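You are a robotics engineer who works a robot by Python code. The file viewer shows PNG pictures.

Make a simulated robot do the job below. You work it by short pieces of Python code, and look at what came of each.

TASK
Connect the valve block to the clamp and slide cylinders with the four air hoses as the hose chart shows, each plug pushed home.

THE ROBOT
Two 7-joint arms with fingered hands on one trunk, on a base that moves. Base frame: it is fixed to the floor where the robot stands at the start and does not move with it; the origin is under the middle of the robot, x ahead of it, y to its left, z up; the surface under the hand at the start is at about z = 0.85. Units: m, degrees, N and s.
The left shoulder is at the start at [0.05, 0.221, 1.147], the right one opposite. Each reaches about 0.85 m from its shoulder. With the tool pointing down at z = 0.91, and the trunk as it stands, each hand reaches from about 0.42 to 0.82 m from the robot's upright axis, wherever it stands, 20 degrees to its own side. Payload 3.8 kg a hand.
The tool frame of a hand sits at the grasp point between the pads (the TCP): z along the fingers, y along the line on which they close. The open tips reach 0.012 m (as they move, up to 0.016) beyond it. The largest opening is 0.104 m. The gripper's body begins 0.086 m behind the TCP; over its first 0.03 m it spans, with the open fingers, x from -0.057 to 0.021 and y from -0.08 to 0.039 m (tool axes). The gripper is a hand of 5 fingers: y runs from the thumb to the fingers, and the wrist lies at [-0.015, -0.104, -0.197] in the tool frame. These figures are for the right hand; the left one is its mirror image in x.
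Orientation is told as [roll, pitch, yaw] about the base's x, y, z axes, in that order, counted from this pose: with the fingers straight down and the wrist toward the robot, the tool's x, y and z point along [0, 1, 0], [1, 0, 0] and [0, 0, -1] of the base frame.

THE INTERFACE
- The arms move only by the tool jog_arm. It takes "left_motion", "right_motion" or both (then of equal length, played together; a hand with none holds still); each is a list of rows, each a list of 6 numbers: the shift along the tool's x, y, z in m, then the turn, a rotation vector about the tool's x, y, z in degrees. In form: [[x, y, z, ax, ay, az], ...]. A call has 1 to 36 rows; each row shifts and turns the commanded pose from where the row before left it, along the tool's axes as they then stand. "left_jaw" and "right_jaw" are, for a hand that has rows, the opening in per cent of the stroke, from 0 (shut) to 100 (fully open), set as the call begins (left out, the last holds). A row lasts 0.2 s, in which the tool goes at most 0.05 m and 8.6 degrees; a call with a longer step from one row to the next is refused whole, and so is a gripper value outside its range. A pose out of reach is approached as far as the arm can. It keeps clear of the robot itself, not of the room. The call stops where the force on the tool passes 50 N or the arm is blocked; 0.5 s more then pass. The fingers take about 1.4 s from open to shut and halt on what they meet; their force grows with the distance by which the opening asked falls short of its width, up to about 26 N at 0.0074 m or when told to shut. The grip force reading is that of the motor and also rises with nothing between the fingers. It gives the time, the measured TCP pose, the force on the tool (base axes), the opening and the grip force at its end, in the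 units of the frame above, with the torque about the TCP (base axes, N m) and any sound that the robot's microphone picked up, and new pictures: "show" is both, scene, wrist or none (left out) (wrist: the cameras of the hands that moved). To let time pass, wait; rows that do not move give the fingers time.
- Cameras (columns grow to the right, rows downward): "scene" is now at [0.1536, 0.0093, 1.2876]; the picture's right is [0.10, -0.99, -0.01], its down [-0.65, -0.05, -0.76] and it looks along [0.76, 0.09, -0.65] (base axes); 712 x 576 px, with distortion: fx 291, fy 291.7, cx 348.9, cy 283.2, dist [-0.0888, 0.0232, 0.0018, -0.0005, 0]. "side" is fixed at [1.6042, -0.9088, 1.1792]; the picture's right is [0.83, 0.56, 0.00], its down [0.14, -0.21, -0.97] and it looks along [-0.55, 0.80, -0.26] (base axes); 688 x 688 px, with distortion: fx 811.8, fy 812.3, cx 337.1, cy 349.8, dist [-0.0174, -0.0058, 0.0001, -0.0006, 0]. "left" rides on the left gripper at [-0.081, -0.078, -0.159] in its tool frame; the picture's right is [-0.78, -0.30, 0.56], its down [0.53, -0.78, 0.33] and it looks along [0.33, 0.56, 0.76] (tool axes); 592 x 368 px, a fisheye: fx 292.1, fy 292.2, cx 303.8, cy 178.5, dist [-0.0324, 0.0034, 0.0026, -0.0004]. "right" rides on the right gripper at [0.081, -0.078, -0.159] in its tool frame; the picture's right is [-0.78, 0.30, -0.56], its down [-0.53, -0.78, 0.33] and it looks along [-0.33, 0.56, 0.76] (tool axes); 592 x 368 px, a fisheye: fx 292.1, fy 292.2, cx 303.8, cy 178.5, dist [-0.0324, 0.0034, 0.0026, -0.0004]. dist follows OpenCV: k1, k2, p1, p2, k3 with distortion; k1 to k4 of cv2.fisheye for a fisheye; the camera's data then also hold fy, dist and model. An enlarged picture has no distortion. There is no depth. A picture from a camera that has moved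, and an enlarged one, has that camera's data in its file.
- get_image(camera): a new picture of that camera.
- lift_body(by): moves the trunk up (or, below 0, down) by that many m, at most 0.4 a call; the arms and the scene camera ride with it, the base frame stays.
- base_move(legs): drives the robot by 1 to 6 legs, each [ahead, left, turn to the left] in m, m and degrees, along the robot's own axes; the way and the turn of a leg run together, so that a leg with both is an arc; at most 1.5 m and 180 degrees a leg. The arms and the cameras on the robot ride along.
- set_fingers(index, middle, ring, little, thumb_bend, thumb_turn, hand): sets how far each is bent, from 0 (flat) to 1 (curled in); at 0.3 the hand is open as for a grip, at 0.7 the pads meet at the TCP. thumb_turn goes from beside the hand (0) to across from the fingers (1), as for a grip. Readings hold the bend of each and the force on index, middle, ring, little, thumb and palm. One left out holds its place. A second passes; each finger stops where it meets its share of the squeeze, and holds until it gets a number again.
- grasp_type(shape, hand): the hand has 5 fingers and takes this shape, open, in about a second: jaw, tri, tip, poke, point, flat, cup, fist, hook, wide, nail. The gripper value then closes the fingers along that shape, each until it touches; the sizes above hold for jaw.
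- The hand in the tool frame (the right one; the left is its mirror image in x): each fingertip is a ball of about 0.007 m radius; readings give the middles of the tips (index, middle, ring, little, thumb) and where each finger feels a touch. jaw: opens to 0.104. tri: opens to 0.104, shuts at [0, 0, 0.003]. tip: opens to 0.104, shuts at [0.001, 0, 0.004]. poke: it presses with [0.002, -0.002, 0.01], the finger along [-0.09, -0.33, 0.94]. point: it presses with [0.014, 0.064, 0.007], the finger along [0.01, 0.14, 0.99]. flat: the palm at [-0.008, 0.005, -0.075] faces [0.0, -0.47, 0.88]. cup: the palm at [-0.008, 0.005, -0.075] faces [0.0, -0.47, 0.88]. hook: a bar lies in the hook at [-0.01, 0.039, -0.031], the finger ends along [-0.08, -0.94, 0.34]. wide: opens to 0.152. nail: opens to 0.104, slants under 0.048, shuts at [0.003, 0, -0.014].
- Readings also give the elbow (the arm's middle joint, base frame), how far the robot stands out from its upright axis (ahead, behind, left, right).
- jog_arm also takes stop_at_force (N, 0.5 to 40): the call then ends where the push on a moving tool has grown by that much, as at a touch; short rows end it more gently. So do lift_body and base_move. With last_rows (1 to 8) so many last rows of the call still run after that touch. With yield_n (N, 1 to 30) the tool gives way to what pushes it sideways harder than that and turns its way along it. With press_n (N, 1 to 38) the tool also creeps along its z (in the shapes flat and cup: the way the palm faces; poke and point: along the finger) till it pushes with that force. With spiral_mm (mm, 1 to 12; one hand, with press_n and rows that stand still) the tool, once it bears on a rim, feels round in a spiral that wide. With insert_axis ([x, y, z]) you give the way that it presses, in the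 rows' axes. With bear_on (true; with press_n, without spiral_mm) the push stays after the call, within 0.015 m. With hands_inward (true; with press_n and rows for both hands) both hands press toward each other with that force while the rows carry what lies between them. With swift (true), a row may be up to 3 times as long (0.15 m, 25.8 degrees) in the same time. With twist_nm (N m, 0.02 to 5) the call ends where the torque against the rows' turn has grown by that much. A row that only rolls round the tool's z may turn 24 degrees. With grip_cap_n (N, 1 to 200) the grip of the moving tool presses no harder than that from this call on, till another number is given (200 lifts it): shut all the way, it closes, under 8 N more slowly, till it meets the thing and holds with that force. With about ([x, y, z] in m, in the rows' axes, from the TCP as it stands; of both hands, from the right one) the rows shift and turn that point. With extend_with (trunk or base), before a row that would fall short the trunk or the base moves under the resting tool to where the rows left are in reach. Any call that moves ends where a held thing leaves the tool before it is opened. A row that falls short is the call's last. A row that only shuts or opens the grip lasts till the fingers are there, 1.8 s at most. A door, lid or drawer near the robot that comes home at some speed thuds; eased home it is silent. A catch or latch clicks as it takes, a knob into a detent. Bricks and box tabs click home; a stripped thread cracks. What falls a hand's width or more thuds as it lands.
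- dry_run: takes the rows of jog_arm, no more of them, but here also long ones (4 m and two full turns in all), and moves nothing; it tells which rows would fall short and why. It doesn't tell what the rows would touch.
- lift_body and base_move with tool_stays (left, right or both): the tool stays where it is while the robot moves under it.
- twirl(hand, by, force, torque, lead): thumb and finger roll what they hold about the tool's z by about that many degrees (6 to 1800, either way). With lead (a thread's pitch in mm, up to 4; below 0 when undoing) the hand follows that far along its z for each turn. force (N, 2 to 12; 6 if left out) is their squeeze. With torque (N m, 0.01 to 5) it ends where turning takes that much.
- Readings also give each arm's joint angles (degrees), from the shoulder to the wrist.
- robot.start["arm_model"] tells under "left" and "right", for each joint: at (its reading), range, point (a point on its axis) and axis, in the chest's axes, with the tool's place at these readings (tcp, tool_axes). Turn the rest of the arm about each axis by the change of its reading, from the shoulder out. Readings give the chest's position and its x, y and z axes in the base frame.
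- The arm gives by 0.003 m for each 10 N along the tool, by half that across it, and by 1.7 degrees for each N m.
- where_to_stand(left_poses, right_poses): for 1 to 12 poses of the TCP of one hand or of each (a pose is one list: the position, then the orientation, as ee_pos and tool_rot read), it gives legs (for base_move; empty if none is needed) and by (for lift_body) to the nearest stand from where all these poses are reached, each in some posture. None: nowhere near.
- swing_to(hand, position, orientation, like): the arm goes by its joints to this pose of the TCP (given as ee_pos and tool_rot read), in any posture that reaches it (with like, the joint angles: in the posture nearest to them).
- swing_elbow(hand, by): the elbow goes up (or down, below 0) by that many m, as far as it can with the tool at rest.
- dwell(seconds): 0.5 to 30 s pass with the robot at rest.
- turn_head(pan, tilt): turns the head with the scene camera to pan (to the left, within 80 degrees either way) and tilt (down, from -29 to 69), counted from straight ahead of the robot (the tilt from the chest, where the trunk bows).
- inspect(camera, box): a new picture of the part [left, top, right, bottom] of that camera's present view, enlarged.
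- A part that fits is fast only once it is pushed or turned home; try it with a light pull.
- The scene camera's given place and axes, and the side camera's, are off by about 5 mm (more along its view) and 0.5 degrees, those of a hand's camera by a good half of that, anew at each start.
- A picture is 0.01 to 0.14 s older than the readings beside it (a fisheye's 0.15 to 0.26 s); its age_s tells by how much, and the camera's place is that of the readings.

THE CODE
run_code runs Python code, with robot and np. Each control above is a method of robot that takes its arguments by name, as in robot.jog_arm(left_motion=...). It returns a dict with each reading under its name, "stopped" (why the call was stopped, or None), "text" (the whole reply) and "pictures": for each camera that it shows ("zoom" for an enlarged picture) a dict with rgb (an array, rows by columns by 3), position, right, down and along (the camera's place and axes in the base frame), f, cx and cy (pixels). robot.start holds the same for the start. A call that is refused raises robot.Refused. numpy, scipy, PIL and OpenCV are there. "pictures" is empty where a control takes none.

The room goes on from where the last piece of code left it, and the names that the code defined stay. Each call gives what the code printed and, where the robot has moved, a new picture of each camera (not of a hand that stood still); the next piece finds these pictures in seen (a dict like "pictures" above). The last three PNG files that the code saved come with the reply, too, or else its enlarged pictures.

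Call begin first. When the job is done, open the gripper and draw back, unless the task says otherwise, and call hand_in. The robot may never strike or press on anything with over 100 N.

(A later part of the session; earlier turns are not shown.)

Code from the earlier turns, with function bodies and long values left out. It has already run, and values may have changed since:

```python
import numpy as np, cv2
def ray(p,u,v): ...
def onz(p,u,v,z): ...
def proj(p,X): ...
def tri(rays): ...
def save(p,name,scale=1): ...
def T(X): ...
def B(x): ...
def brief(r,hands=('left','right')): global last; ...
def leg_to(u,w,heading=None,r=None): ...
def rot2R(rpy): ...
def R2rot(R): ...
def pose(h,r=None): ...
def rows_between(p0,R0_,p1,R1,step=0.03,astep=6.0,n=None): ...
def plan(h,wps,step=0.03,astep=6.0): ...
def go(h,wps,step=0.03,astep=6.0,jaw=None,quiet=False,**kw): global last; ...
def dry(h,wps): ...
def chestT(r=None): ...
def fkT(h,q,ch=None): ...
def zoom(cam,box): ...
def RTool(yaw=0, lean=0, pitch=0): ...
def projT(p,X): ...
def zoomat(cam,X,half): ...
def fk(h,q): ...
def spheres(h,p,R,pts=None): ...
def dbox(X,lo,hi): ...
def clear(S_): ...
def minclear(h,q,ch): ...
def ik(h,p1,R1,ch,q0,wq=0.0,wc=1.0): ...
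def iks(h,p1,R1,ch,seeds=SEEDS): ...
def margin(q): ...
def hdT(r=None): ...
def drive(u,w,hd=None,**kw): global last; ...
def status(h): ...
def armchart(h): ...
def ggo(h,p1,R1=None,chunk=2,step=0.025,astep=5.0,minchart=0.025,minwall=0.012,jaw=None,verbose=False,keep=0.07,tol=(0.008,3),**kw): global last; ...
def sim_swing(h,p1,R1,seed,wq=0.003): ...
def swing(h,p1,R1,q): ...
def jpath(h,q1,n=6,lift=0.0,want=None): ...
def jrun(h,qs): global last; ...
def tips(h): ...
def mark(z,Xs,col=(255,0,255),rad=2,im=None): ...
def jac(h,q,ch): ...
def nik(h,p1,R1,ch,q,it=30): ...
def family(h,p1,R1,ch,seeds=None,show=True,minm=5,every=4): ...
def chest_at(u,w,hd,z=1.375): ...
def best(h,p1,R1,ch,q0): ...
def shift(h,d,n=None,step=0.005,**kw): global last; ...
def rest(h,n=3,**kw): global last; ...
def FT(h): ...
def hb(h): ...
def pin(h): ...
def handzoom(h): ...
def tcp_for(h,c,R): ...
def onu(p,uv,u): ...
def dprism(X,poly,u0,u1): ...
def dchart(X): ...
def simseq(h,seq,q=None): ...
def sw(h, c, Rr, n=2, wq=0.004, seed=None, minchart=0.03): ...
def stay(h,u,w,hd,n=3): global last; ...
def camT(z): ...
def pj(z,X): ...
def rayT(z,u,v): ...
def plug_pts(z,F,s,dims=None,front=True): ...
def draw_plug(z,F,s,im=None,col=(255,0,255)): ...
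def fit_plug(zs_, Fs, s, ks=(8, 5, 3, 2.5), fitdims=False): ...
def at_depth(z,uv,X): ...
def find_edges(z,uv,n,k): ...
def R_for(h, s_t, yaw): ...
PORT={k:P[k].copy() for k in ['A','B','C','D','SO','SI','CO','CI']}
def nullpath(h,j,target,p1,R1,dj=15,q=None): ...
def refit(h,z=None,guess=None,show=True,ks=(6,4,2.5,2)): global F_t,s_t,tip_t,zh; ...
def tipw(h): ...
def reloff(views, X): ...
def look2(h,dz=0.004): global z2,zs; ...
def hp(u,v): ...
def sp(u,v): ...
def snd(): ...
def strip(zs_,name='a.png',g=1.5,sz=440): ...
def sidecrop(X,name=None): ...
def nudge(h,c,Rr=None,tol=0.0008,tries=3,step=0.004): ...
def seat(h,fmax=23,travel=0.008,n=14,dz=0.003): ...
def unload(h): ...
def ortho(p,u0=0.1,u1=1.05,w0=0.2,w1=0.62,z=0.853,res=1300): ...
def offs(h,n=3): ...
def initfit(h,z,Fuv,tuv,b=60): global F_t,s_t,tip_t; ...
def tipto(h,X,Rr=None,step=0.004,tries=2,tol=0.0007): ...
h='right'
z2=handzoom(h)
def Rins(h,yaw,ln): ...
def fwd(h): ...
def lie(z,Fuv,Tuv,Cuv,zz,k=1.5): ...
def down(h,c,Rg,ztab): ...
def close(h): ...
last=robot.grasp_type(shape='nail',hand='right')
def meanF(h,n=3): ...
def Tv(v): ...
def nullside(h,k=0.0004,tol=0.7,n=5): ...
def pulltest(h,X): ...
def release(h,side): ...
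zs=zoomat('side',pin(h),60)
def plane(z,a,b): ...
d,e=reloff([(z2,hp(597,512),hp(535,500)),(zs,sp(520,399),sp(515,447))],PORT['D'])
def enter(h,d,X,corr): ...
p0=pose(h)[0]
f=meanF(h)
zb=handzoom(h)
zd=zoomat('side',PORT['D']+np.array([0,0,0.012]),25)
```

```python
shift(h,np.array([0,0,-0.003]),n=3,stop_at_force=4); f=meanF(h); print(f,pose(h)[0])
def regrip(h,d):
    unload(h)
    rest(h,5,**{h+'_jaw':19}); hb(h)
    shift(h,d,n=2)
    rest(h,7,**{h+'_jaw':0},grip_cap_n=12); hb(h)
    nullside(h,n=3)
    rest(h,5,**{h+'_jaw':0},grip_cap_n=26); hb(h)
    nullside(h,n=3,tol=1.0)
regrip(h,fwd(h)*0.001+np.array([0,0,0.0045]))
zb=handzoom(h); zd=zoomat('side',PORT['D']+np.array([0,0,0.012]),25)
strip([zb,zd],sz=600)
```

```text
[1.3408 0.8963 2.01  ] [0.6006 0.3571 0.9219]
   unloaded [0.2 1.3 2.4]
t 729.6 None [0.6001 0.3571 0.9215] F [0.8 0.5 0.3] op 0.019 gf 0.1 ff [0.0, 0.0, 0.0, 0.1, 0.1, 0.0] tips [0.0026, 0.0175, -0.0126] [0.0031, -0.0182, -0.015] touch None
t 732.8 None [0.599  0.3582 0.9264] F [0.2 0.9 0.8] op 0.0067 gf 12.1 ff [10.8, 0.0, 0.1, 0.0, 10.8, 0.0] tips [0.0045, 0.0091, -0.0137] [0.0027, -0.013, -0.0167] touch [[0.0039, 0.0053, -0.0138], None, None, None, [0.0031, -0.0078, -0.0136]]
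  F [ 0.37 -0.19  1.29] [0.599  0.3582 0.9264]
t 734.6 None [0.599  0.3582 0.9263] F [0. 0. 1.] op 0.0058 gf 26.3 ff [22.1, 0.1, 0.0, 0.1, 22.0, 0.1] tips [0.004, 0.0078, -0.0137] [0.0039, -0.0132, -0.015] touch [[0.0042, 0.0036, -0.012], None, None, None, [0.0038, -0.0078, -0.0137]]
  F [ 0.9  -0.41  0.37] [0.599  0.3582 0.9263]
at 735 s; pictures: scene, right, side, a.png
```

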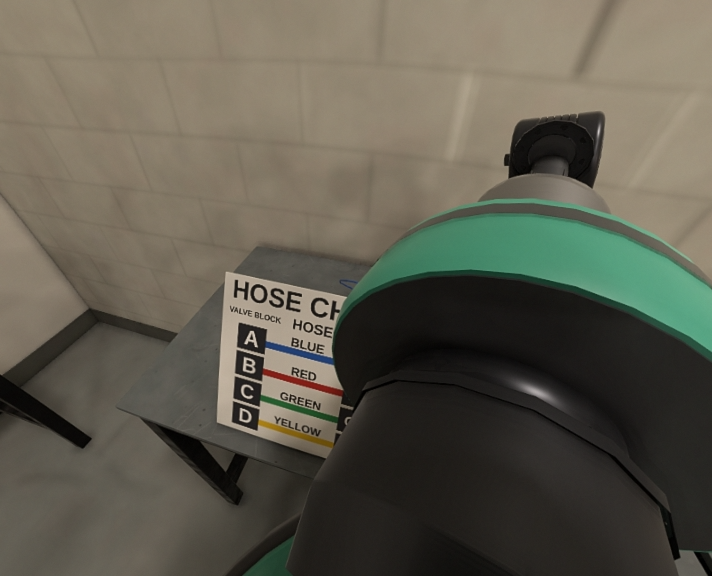

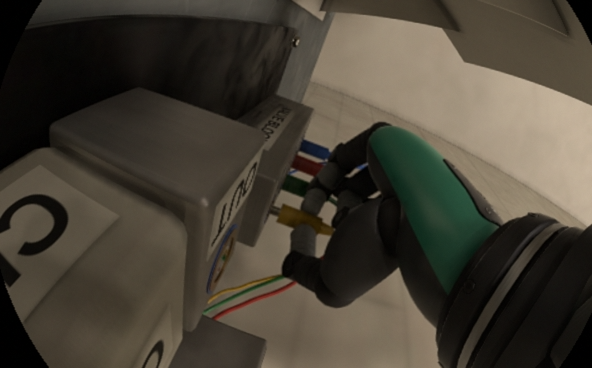

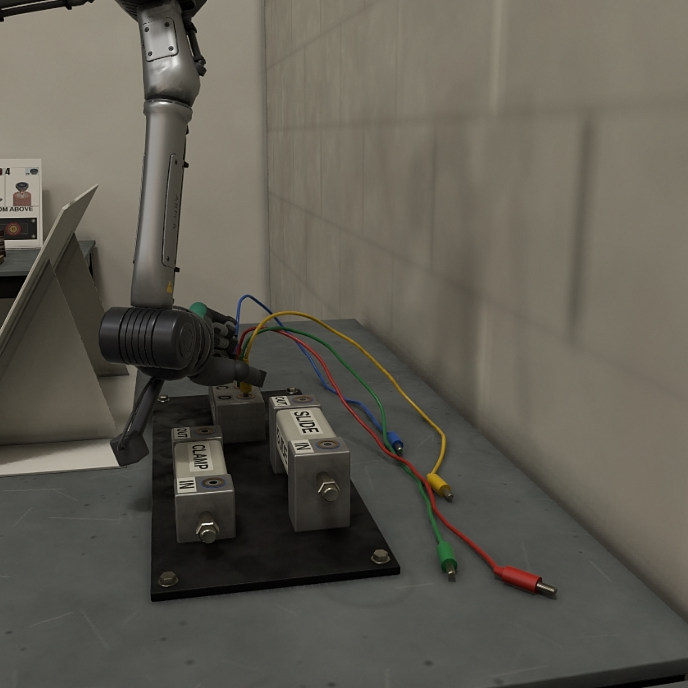

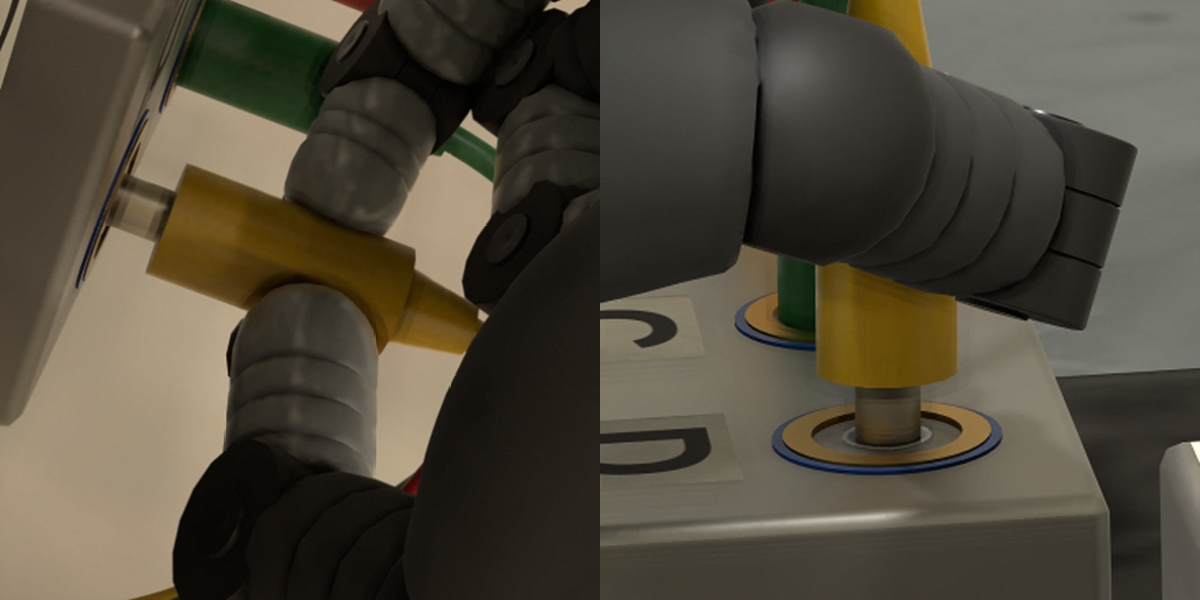

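```python
seat(h,fmax=21,travel=0.014); hb(h)
zb=handzoom(h); zd=zoomat('side',PORT['D']+np.array([0,0,0.012]),25)
strip([zb,zd],sz=600); print(status(h))
```

```text
[-0.5  0.6 -0.6] F [ 0.4 -0.   7.2] tips x 0.004 0.0022 op 0.0057
   [-0.3 -0.3 -1.7] F [ 0.8 -0.2 13.5] tips x 0.004 0.0011 op 0.0057
   [-0.2 -0.4 -2.8] F [ 0.9 -0.5 17.2] tips x 0.004 0.0011 op 0.0058
   [-0.7 -1.3 -4.8] F [ 1.8 -0.1 19.8] tips x 0.004 -0.0015 op 0.006
   [ 0.2 -2.  -7.2] F [ 0.6 -0.1 22.6] tips x 0.004 -0.0017 op 0.0061
t 741.4 None [0.5992 0.3562 0.9191] F [ 0.6 -0.1 22.6] op 0.0061 gf 25.7 ff [25.9, 0.0, 0.1, 0.0, 27.6, 0.0] tips [0.004, 0.009, -0.0141] [-0.0017, -0.0122, -0.0161] touch [[0.0032, 0.0046, -0.0116], None, None, None, [-0.0018, -0.0069, -0.0139]]
{'chart': 0.068, 'wall': 0.25, 'table': 0.031, 'valve': 0.011, 'slide': 0.034, 'clamp': 0.019, 'card': 0.383}
at 741 s; pictures: scene, right, side, a.png
```

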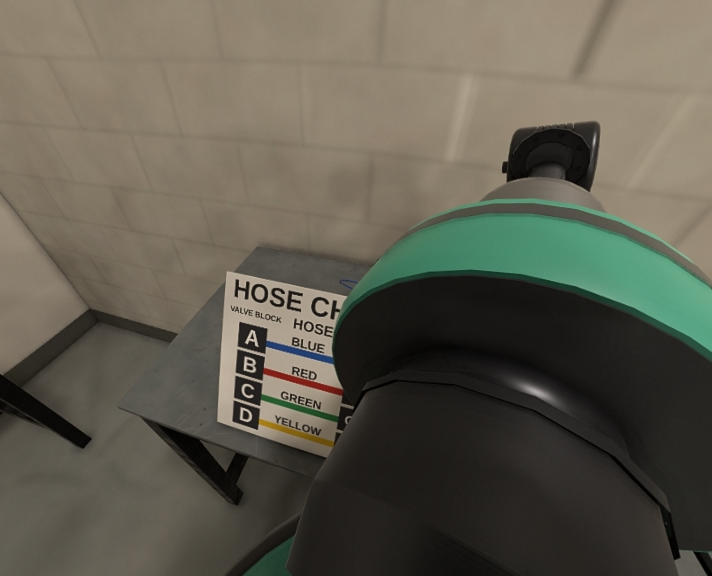

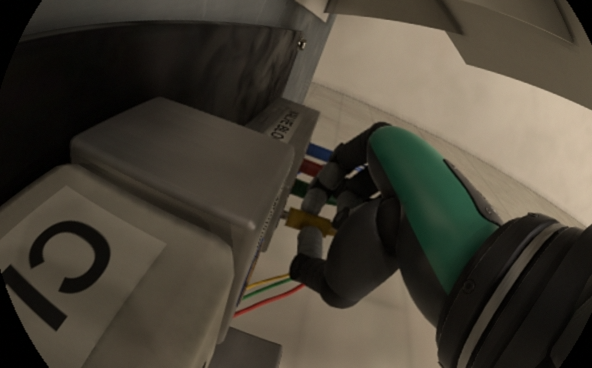

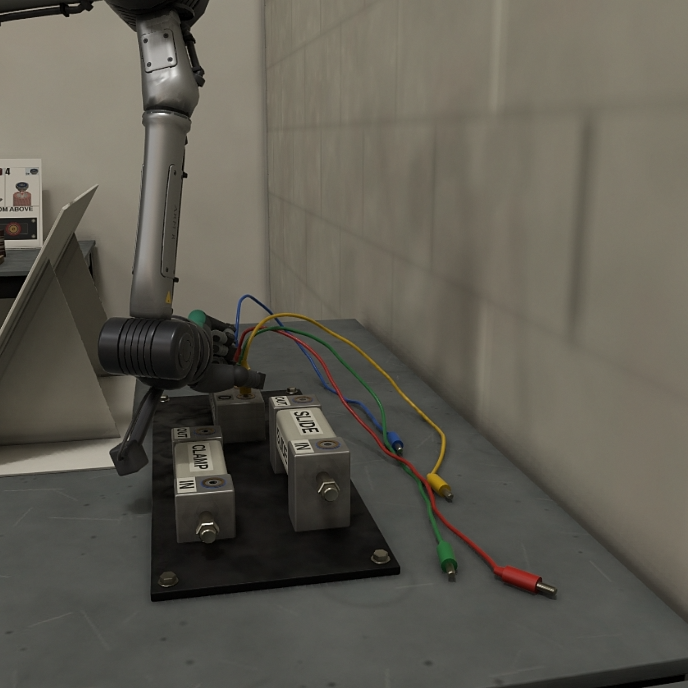

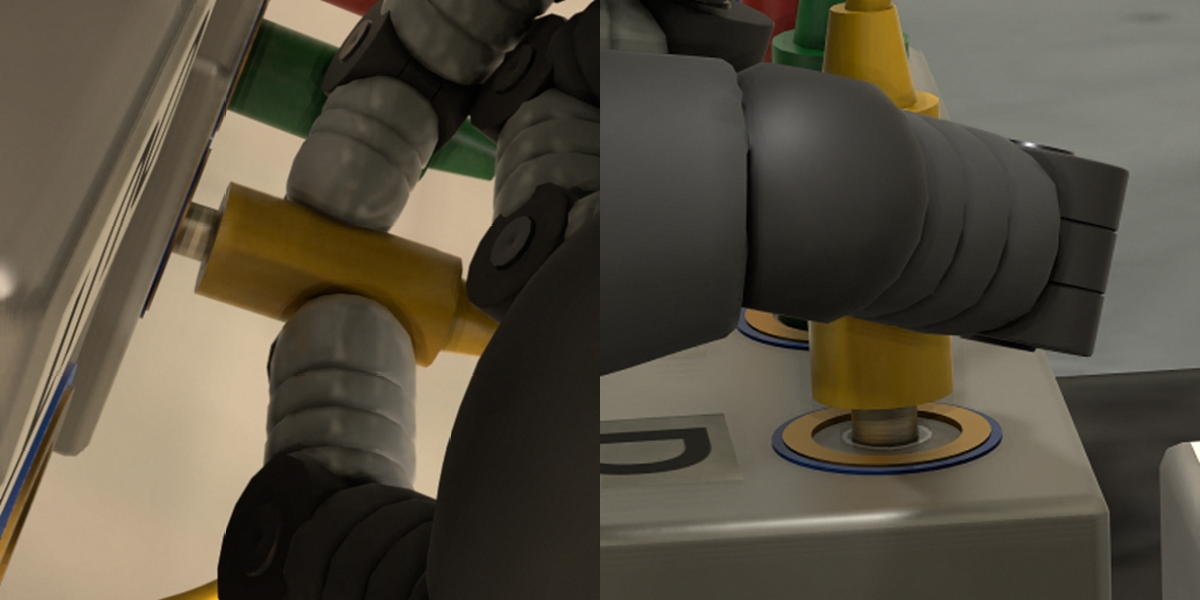

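```python
for i in range(4):
    shift(h,np.array([0.0002,0.0006,0.0]),n=1); f=meanF(h); print(np.round(f,2),pose(h)[0])
    if f[2]<16: break
zb=handzoom(h); zd=zoomat('side',PORT['D']+np.array([0,0,0.012]),25); hb(h)
strip([zb,zd],sz=600)
```

```text
[-0.06 -0.78 22.29] [0.5993 0.3563 0.9189]
[ 0.23 -2.25 21.84] [0.5999 0.3577 0.9183]
[ 0.56 -3.49 18.12] [0.5993 0.3578 0.9167]
[-0.09 -3.39 15.95] [0.5993 0.3578 0.9166]
t 745.5 None [0.5993 0.3578 0.9166] F [-0.9 -3.3 14.8] op 0.0064 gf 25.8 ff [27.6, 0.0, 0.1, 0.1, 26.7, 0.0] tips [0.004, 0.009, -0.0141] [-0.0002, -0.0118, -0.0173] touch [[0.0045, 0.0053, -0.012], None, None, None, [-0.0015, -0.0076, -0.015]]
at 746 s; pictures: scene, side, a.png
```

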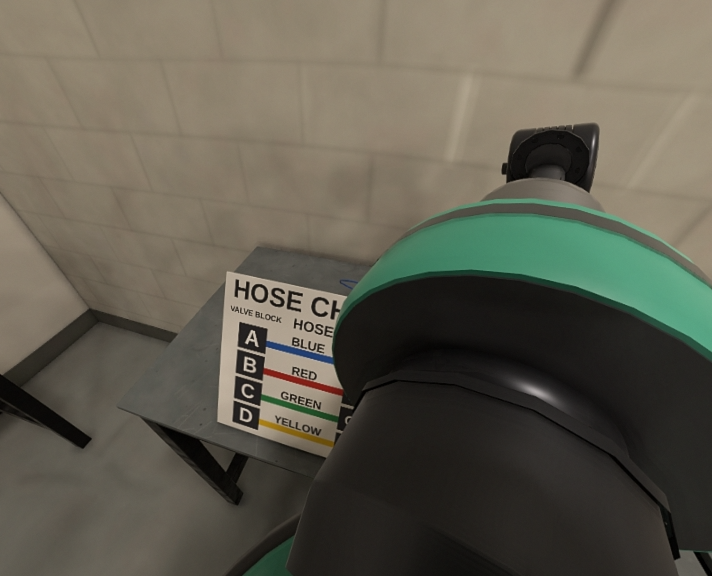

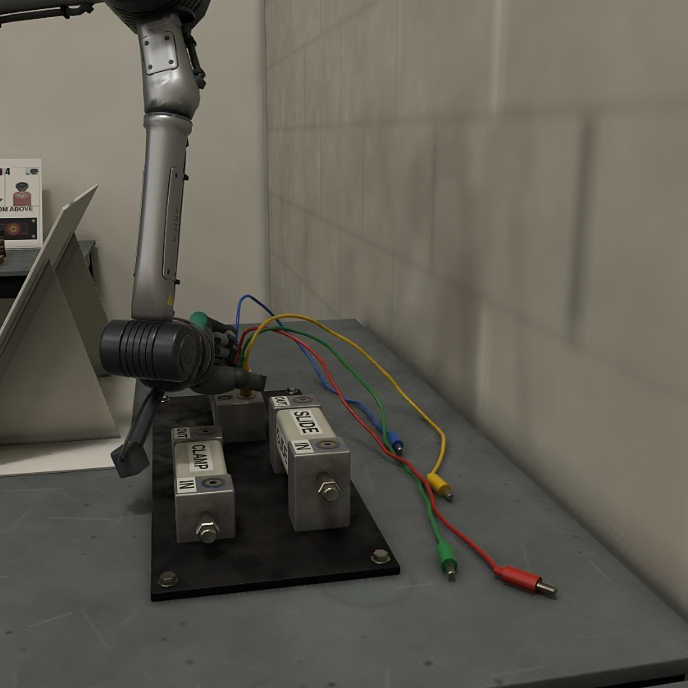

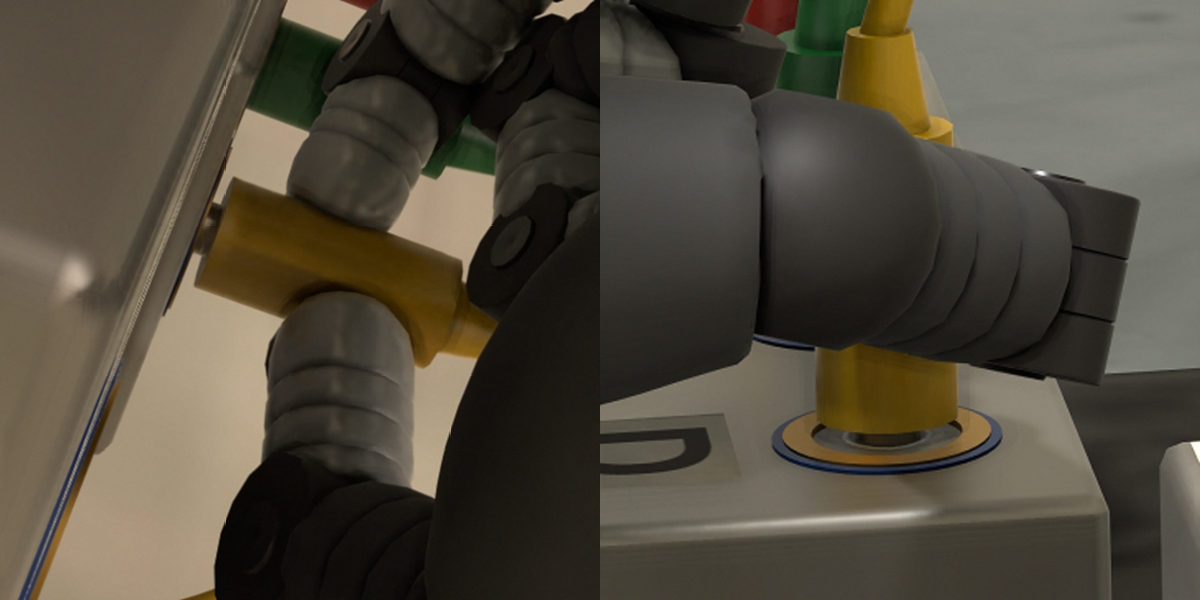

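```python
for i in range(5):
    shift(h,np.array([0.0,0.0001,-0.0015]),n=1); f=meanF(h); print(np.round(f,2),pose(h)[0])
    if f[2]>22.5: break
zb=handzoom(h); zd=zoomat('side',PORT['D']+np.array([0,0,0.012]),25); hb(h)
strip([zb,zd],sz=600)
```

```text
[-1.26 -3.5  16.44] [0.6005 0.3581 0.9138]
[-0.18 -4.02 18.66] [0.6004 0.3583 0.9136]
[ 0.44 -3.11 23.38] [0.5994 0.3586 0.9135]
t 749.0 None [0.5994 0.3586 0.9135] F [ 1.1 -2.9 22.5] op 0.006 gf 25.8 ff [27.8, 0.0, 0.0, 0.1, 27.2, 0.0] tips [0.004, 0.009, -0.0141] [-0.0019, -0.0134, -0.0171] touch [[0.0035, 0.0043, -0.0128], None, None, None, [-0.0006, -0.0072, -0.015]]
at 749 s; pictures: scene, side, a.png
```

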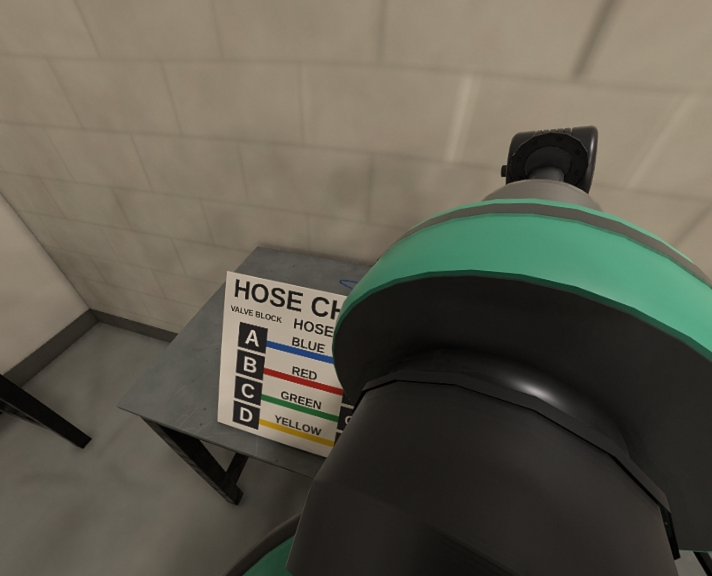

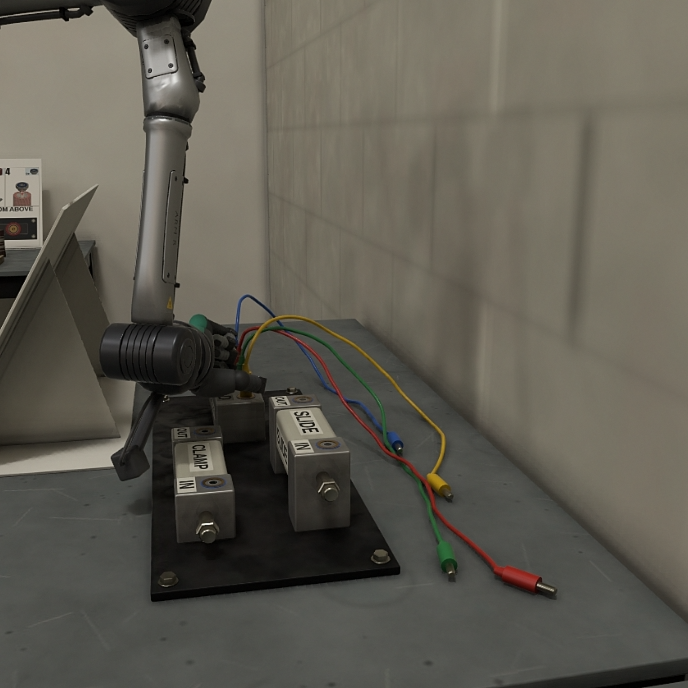

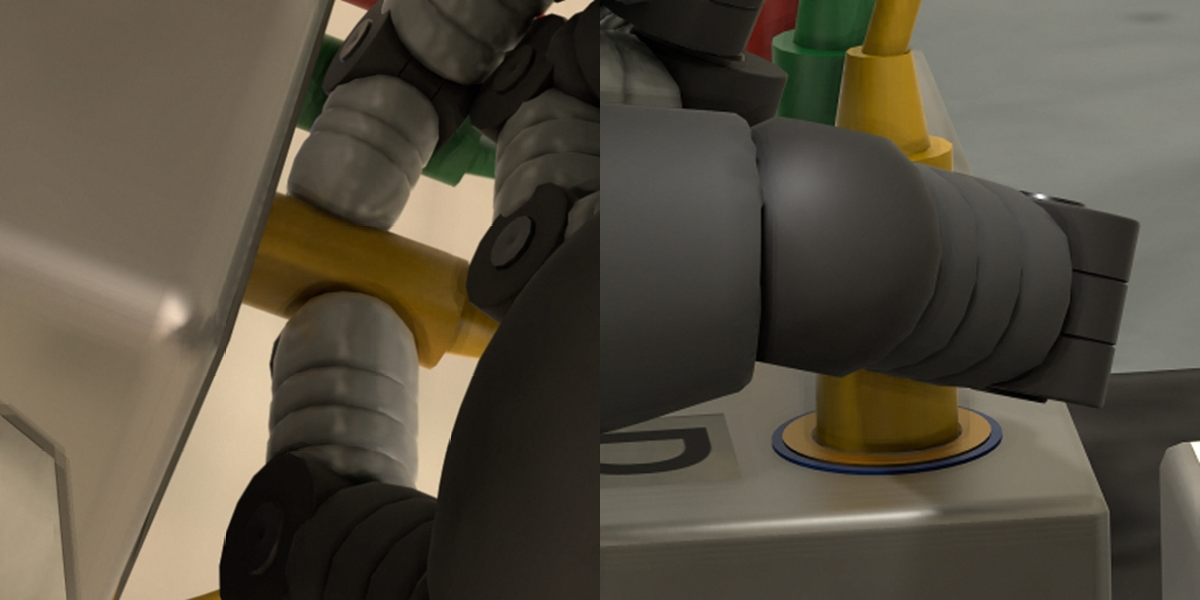

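```python
unload(h)
release(h,1)
shift(h,np.array([0.015,0.0,0.055]),n=5); hb(h); print(status(h),last['right_joint angles'])
zd=zoomat('side',(PORT['B']+PORT['C'])/2+np.array([0,0,0.014]),30)
zb=zoomat('right',(PORT['B']+PORT['C'])/2+np.array([0,0,0.014]),60)
strip([zb,zd],sz=680)
```

```text
unloaded [ 2.4 -0.5 -0.7]
t 756.1 None [0.6002 0.3567 0.9177] F [ 0.1 -0.4  0.1] op 0.0207 gf 0.0 ff [0.0, 0.0, 0.1, 0.0, 0.2, 0.0] tips [0.0036, 0.0183, -0.0132] [0.0022, -0.019, -0.0158] touch None
t 756.9 None [0.601  0.3518 0.922 ] F [-0.2  1.3  0.1] op 0.0207 gf 0.1 ff [0.1, 0.0, 0.0, 0.0, 0.1, 0.0] tips [0.0036, 0.0183, -0.0132] [0.0022, -0.019, -0.0158] touch None
t 758.3 None [0.6106 0.346  0.9427] F [ 0.5 -0.6 -1. ] op 0.0207 gf 0.0 ff [0.0, 0.0, 0.0, 0.0, 0.0, 0.0] tips [0.0036, 0.0183, -0.0132] [0.0022, -0.019, -0.0158] touch None
{'chart': 0.071, 'wall': 0.26, 'table': 0.056, 'valve': 0.037, 'slide': 0.041, 'clamp': 0.037, 'card': 0.373}
t 759.6 None [0.6255 0.3471 0.996 ] F [0.4 0.4 0.8] op 0.0207 gf 0.2 ff [0.0, 0.0, 0.0, 0.0, 0.0, 0.1] tips [0.0036, 0.0183, -0.0132] [0.0022, -0.019, -0.0158] touch None
{'chart': 0.072, 'wall': 0.259, 'table': 0.11, 'valve': 0.089, 'slide': 0.08, 'clamp': 0.075, 'card': 0.358} [-4.9, 116.8, -107.8, 117.3, 89.3, 94.6, -74.3]
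at 760 s; pictures: scene, right, side, a.png
```

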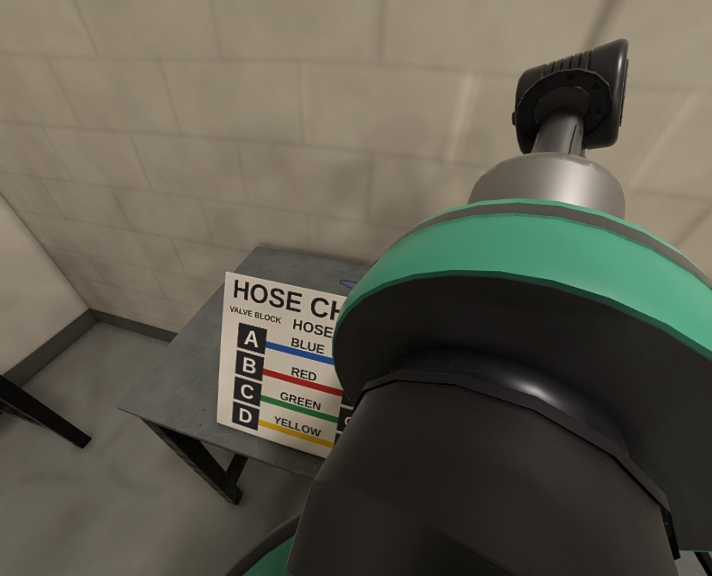

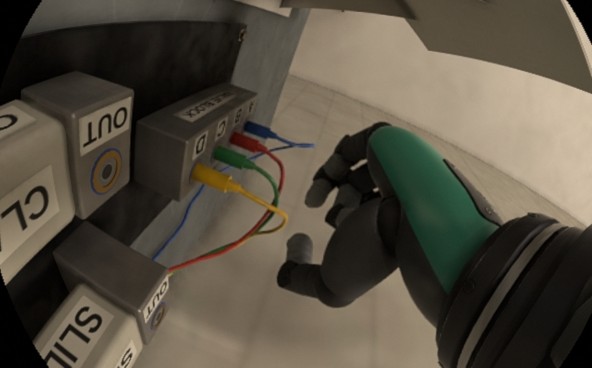

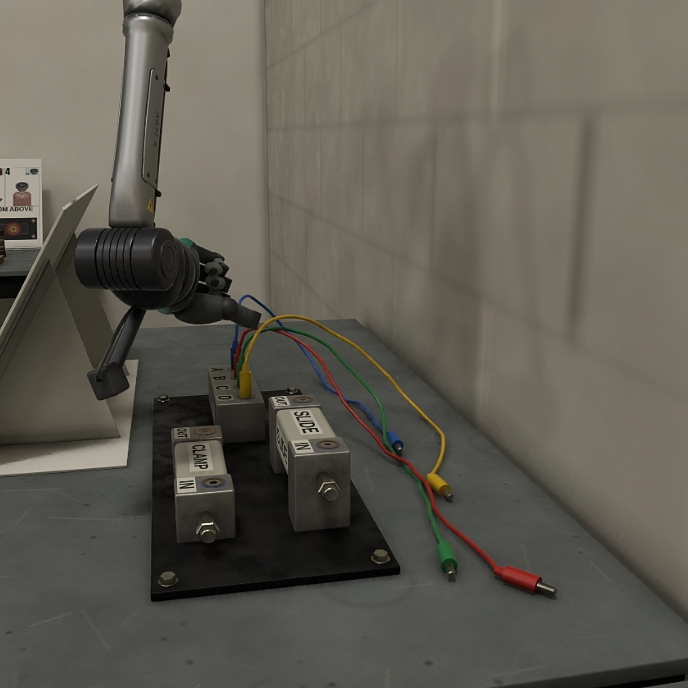

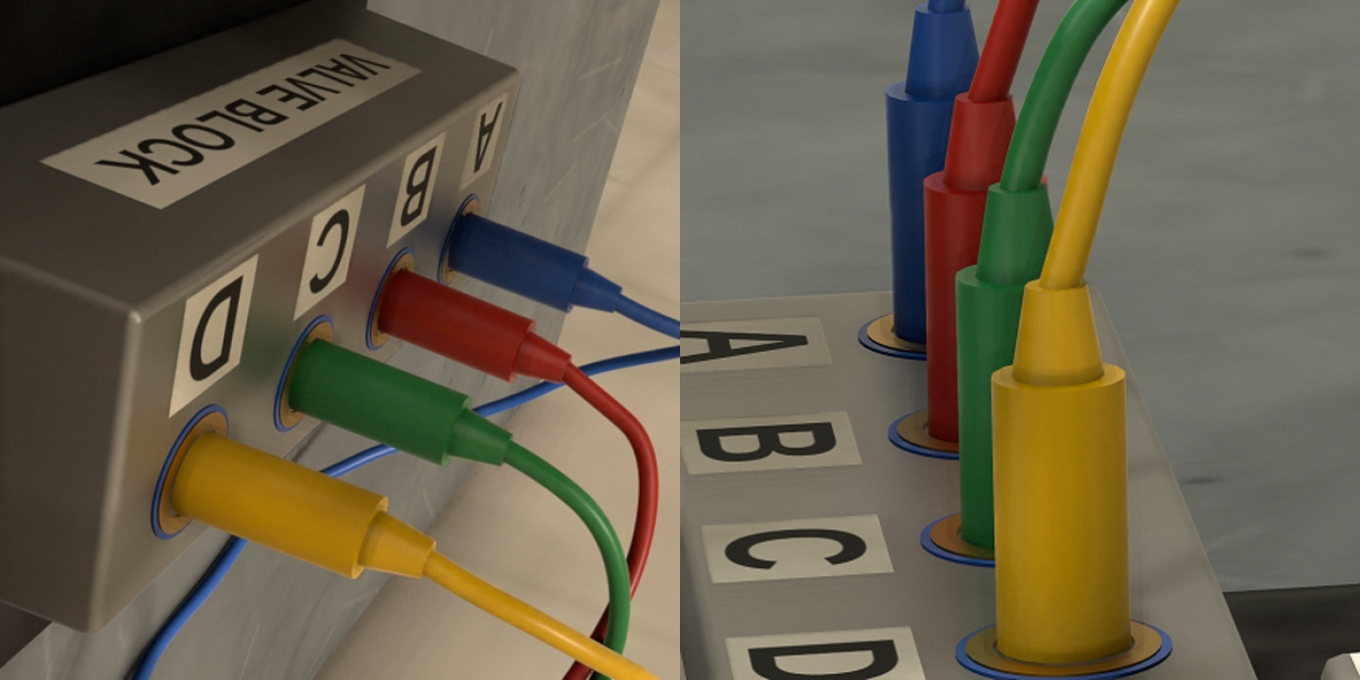

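```python
seq=[((0.635,0.345,1.03),RTool(116,42)),((0.68,0.38,1.06),RTool(95,20)),((0.76,0.42,1.06),RTool(55,5))]
q=np.array(last['right_joint angles']); ch=chestT()
for c,R in seq:
    res=ik(h,tcp_for(h,np.array(c),R),R,ch,q,0.004); q=res[0]
    print(c,np.round(q),np.round(res[1:],4),minclear(h,q,ch))
for c,R in seq: sw(h,np.array(c),R,2)
r=robot.get_image(camera='right'); pr=r['pictures']['right']
save(pr['rgb'],'r.png',2)
o=ortho(pr,0.42,1.07,0.22,0.63,0.855,2000); save(o,'o.png',1)
```

```text
(0.635, 0.345, 1.03) [-30. 132. -94. 119.  87.  89. -43.] [0.0033 0.0662] {'chart': 0.086, 'wall': 0.243, 'table': 0.181, 'valve': 0.13, 'slide': 0.113, 'clamp': 0.142, 'card': 0.38}
(0.68, 0.38, 1.06) [-42. 136. -95. 110.  88.  89.  -3.] [0.0041 0.1028] {'chart': 0.132, 'wall': 0.182, 'table': 0.218, 'valve': 0.169, 'slide': 0.144, 'clamp': 0.18, 'card': 0.381}
(0.76, 0.42, 1.06) [ -41.  126. -102.   99.   96.   84.   39.] [0.0011 0.0247] {'chart': 0.164, 'wall': 0.126, 'table': 0.219, 'valve': 0.207, 'slide': 0.145, 'clamp': 0.19, 'card': 0.327}
  t 760.6 None [-15.1, 125.7, -100.8, 119.7, 87.8, 88.2, -59.0] dq 3 0.073 0.252
  t 761.7 None [-27.8, 132.8, -94.5, 118.9, 86.0, 87.4, -42.5] dq 5 0.087 0.242
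t 761.7 stopped None
  right T [0.6289 0.3568 1.0216] rot [-42.0, -0.1, 162.6] F [0.0, 0.3, 0.4] op 0.0207 gf 0.0 q [-27.8, 132.8, -94.5, 118.9, 86.0, 87.4, -42.5] elbT [0.5814 0.2399 1.4369]
  base T [ 0.5535 -0.2327] 120.7 chest [ 0.5752 -0.2342  1.2834] trunk [-0.353, 0.103]
  t 762.6 None [-34.6, 135.3, -94.7, 115.2, 87.2, 88.0, -22.6] dq 4 0.117 0.212
  t 763.7 None [-37.0, 136.7, -96.5, 110.2, 85.5, 86.1, -2.2] dq 5 0.132 0.182
t 763.7 stopped None
  right T [0.6785 0.3881 1.0483] rot [-20.0, -0.1, 141.3] F [0.4, 0.0, -0.2] op 0.0207 gf 0.0 q [-37.0, 136.7, -96.5, 110.2, 85.5, 86.1, -2.2] elbT [0.5444 0.2345 1.435 ]
  base T [ 0.5536 -0.2326] 120.7 chest [ 0.5752 -0.2342  1.284 ] trunk [-0.353, 0.103]
  t 764.7 None [-36.6, 131.7, -100.5, 104.7, 89.9, 84.9, 17.6] dq 5 0.144 0.151
  t 765.8 None [-37.1, 126.5, -103.3, 98.2, 94.0, 81.7, 38.7] dq 4 0.164 0.124
t 765.8 stopped None
  right T [0.7628 0.4253 1.0428] rot [-4.9, -0.1, 101.5] F [0.4, 0.8, -0.6] op 0.0207 gf 0.0 q [-37.1, 126.5, -103.3, 98.2, 94.0, 81.7, 38.7] elbT [0.5817 0.2552 1.4034]
  base T [ 0.5536 -0.2326] 120.7 chest [ 0.5749 -0.2329  1.2813] trunk [-0.353, 0.103]
at 766 s; pictures: scene, right, side, r.png, o.png
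```

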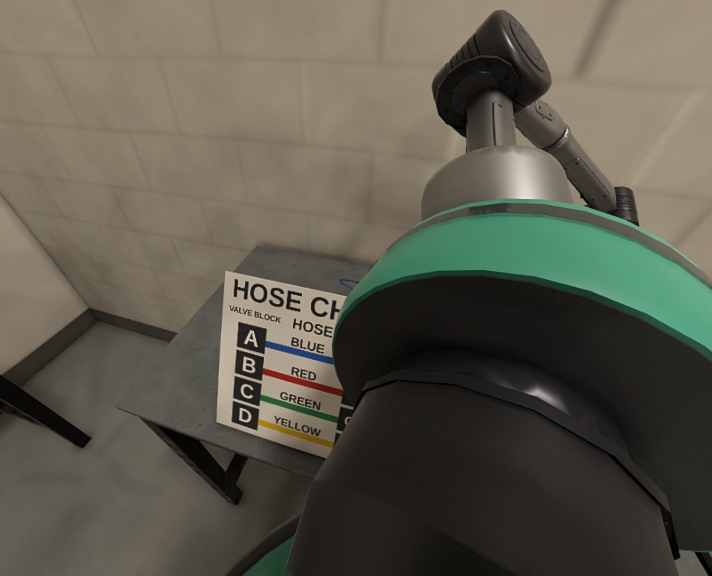

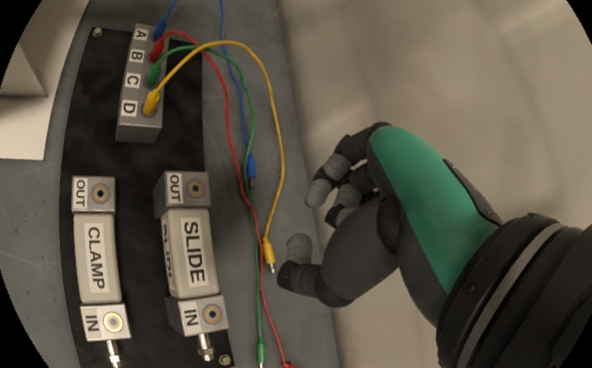

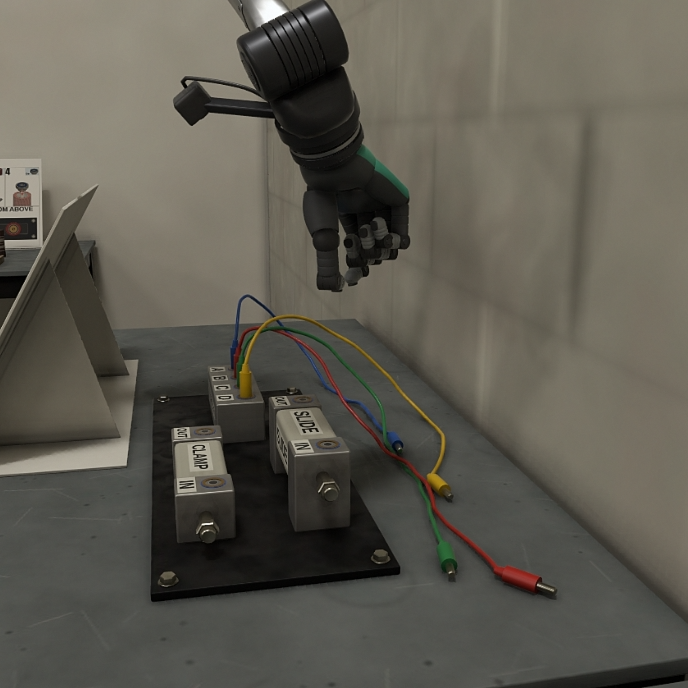

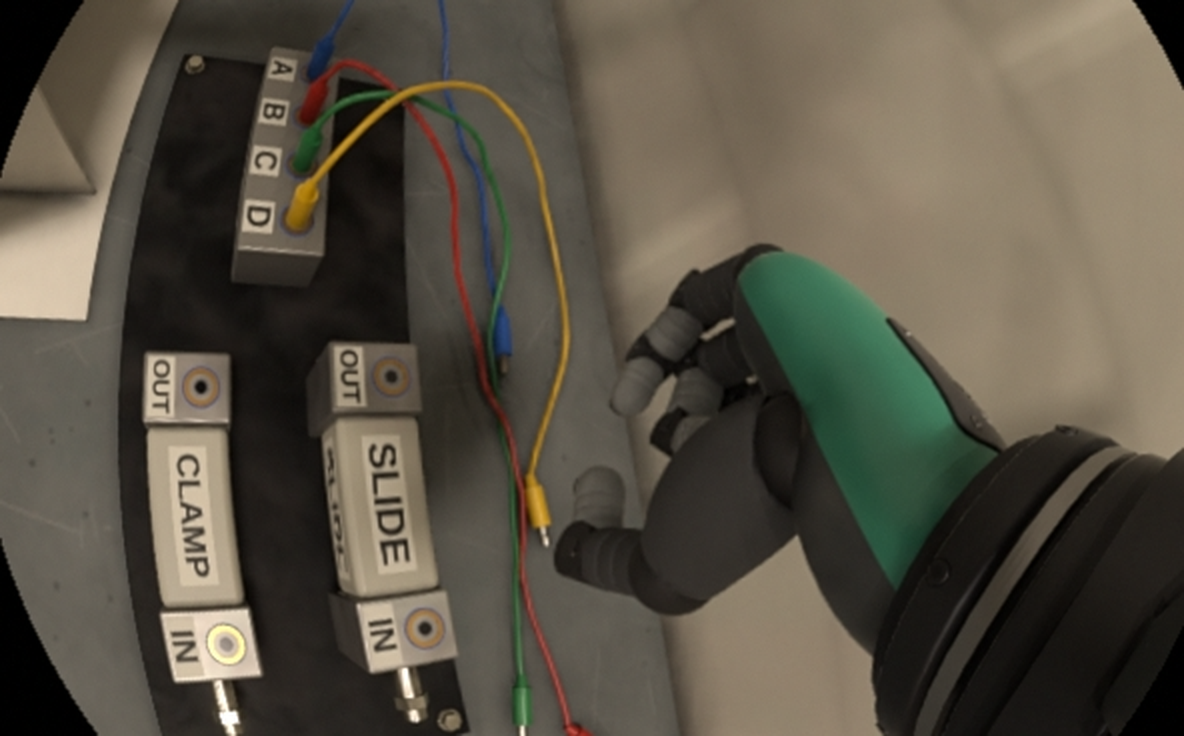

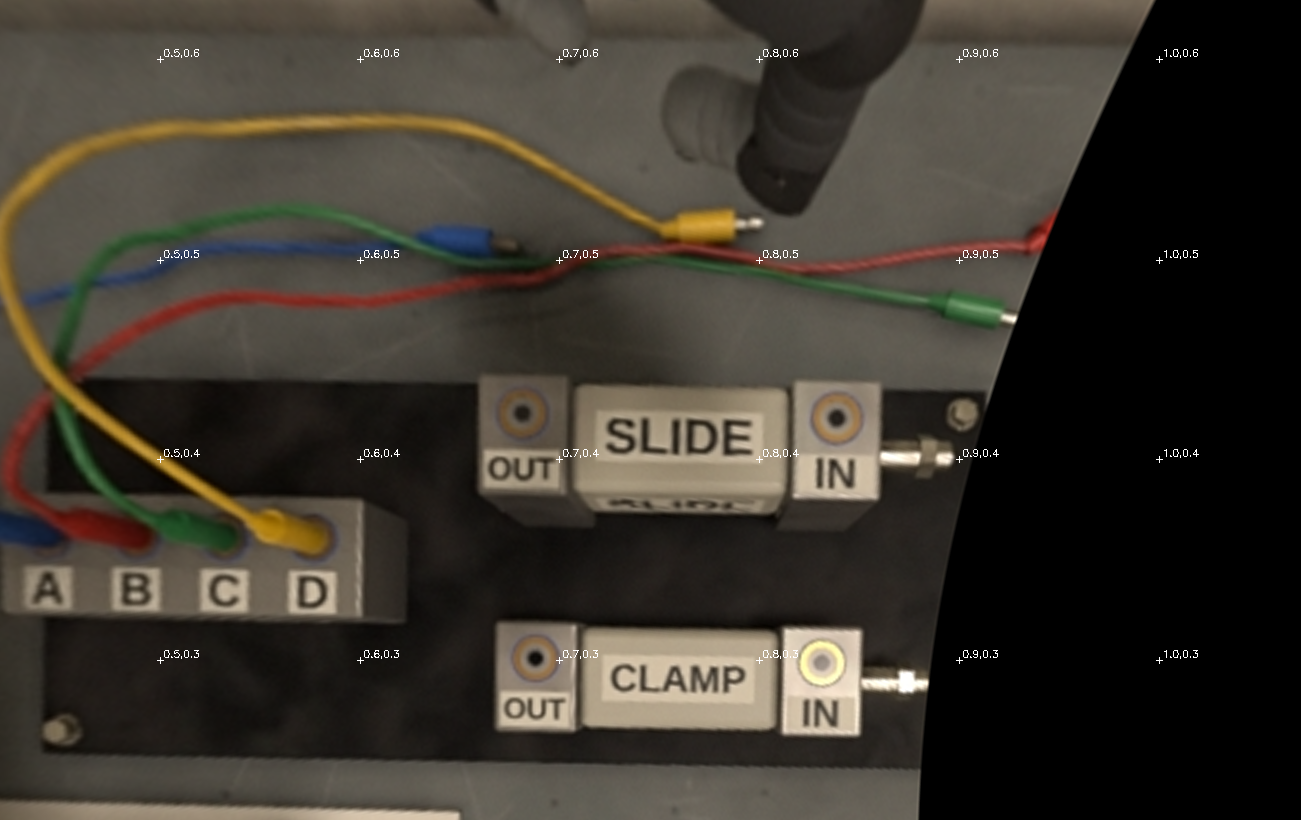

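```python
import dis
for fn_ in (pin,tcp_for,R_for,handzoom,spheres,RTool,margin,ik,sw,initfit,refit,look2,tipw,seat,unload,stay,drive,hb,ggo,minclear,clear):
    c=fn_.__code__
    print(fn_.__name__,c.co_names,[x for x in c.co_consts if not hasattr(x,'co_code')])
print(pose('left'), pin('left'))
print(robot.start['arm_model']['left'])
```

```text
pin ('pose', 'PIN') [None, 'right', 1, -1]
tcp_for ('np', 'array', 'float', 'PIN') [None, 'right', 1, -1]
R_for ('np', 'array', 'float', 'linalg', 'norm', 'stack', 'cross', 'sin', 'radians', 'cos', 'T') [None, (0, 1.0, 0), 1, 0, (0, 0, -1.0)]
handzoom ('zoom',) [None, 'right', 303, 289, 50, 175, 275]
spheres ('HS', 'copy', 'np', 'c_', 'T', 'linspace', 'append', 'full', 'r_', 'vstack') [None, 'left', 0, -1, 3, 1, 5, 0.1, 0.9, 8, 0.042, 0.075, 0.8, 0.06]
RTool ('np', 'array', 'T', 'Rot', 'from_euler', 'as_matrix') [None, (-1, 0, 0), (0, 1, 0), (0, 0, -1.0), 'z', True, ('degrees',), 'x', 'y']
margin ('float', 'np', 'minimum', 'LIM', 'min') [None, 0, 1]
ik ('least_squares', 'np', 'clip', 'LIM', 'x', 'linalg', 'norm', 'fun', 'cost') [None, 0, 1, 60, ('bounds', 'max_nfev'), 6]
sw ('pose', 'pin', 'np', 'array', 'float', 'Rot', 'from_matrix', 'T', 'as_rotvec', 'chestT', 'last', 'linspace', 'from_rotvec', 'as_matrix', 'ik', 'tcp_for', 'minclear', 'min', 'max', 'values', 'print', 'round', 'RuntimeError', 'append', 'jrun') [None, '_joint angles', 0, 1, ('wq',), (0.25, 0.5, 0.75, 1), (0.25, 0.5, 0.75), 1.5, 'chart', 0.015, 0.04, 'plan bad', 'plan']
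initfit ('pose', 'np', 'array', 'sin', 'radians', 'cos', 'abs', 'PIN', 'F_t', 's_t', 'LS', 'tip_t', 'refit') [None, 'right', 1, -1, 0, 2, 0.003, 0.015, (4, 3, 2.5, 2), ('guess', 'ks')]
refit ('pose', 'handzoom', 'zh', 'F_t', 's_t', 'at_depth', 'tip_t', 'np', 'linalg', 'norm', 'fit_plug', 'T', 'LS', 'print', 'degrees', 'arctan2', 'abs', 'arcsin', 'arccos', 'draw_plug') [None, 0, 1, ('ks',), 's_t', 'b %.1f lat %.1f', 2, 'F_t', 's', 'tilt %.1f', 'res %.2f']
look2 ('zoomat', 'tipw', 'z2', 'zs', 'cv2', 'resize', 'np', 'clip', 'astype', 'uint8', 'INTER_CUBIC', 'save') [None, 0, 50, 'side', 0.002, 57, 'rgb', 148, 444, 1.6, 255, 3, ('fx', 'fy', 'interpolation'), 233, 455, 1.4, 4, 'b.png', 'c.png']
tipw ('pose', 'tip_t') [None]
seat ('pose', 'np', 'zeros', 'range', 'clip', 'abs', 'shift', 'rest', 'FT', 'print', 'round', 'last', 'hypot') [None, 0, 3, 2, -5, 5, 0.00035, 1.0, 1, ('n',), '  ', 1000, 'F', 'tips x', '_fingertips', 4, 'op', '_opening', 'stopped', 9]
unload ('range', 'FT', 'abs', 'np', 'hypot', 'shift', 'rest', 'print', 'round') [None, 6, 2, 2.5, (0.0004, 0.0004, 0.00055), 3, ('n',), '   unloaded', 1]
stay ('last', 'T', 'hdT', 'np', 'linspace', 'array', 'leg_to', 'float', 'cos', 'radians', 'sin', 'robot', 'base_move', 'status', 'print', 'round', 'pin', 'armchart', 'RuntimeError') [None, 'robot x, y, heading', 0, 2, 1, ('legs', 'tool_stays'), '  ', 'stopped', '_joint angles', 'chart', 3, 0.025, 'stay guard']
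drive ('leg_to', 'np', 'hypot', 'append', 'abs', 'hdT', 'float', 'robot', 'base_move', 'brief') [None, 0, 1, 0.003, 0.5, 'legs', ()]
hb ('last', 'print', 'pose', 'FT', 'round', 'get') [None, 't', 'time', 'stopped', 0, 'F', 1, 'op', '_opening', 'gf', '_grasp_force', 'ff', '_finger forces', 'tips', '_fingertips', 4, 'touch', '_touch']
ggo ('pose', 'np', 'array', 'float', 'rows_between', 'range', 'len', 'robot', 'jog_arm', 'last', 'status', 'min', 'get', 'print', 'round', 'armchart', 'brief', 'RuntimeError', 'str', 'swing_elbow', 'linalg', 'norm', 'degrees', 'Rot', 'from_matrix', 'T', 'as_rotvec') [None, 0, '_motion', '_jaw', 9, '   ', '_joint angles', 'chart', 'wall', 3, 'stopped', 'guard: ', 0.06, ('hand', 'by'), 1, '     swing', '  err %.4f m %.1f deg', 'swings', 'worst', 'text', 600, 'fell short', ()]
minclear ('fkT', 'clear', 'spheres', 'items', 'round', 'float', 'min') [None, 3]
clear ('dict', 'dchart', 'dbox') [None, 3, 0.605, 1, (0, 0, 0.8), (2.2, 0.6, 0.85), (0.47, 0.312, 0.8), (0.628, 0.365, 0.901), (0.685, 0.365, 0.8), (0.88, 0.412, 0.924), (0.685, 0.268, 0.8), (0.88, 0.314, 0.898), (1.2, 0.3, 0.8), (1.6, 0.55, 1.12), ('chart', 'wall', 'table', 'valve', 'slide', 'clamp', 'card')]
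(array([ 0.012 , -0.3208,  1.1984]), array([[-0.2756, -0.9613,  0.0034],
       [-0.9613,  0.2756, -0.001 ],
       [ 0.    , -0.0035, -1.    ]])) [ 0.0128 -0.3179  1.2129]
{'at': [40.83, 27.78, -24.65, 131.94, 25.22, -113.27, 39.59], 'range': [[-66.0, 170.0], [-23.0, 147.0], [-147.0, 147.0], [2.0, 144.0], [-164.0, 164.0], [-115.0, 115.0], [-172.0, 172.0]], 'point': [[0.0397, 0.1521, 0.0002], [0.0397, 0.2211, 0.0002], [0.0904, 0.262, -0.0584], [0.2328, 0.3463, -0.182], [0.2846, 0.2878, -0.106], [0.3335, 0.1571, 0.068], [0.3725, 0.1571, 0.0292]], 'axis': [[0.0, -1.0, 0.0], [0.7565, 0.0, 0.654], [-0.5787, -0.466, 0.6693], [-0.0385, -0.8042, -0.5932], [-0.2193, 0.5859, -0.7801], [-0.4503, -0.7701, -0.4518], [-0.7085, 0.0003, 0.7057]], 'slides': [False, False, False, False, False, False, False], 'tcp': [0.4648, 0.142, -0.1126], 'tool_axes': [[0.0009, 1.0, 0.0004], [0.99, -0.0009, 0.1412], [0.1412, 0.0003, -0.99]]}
at 766 s; pictures: none, as the robot has not moved
```

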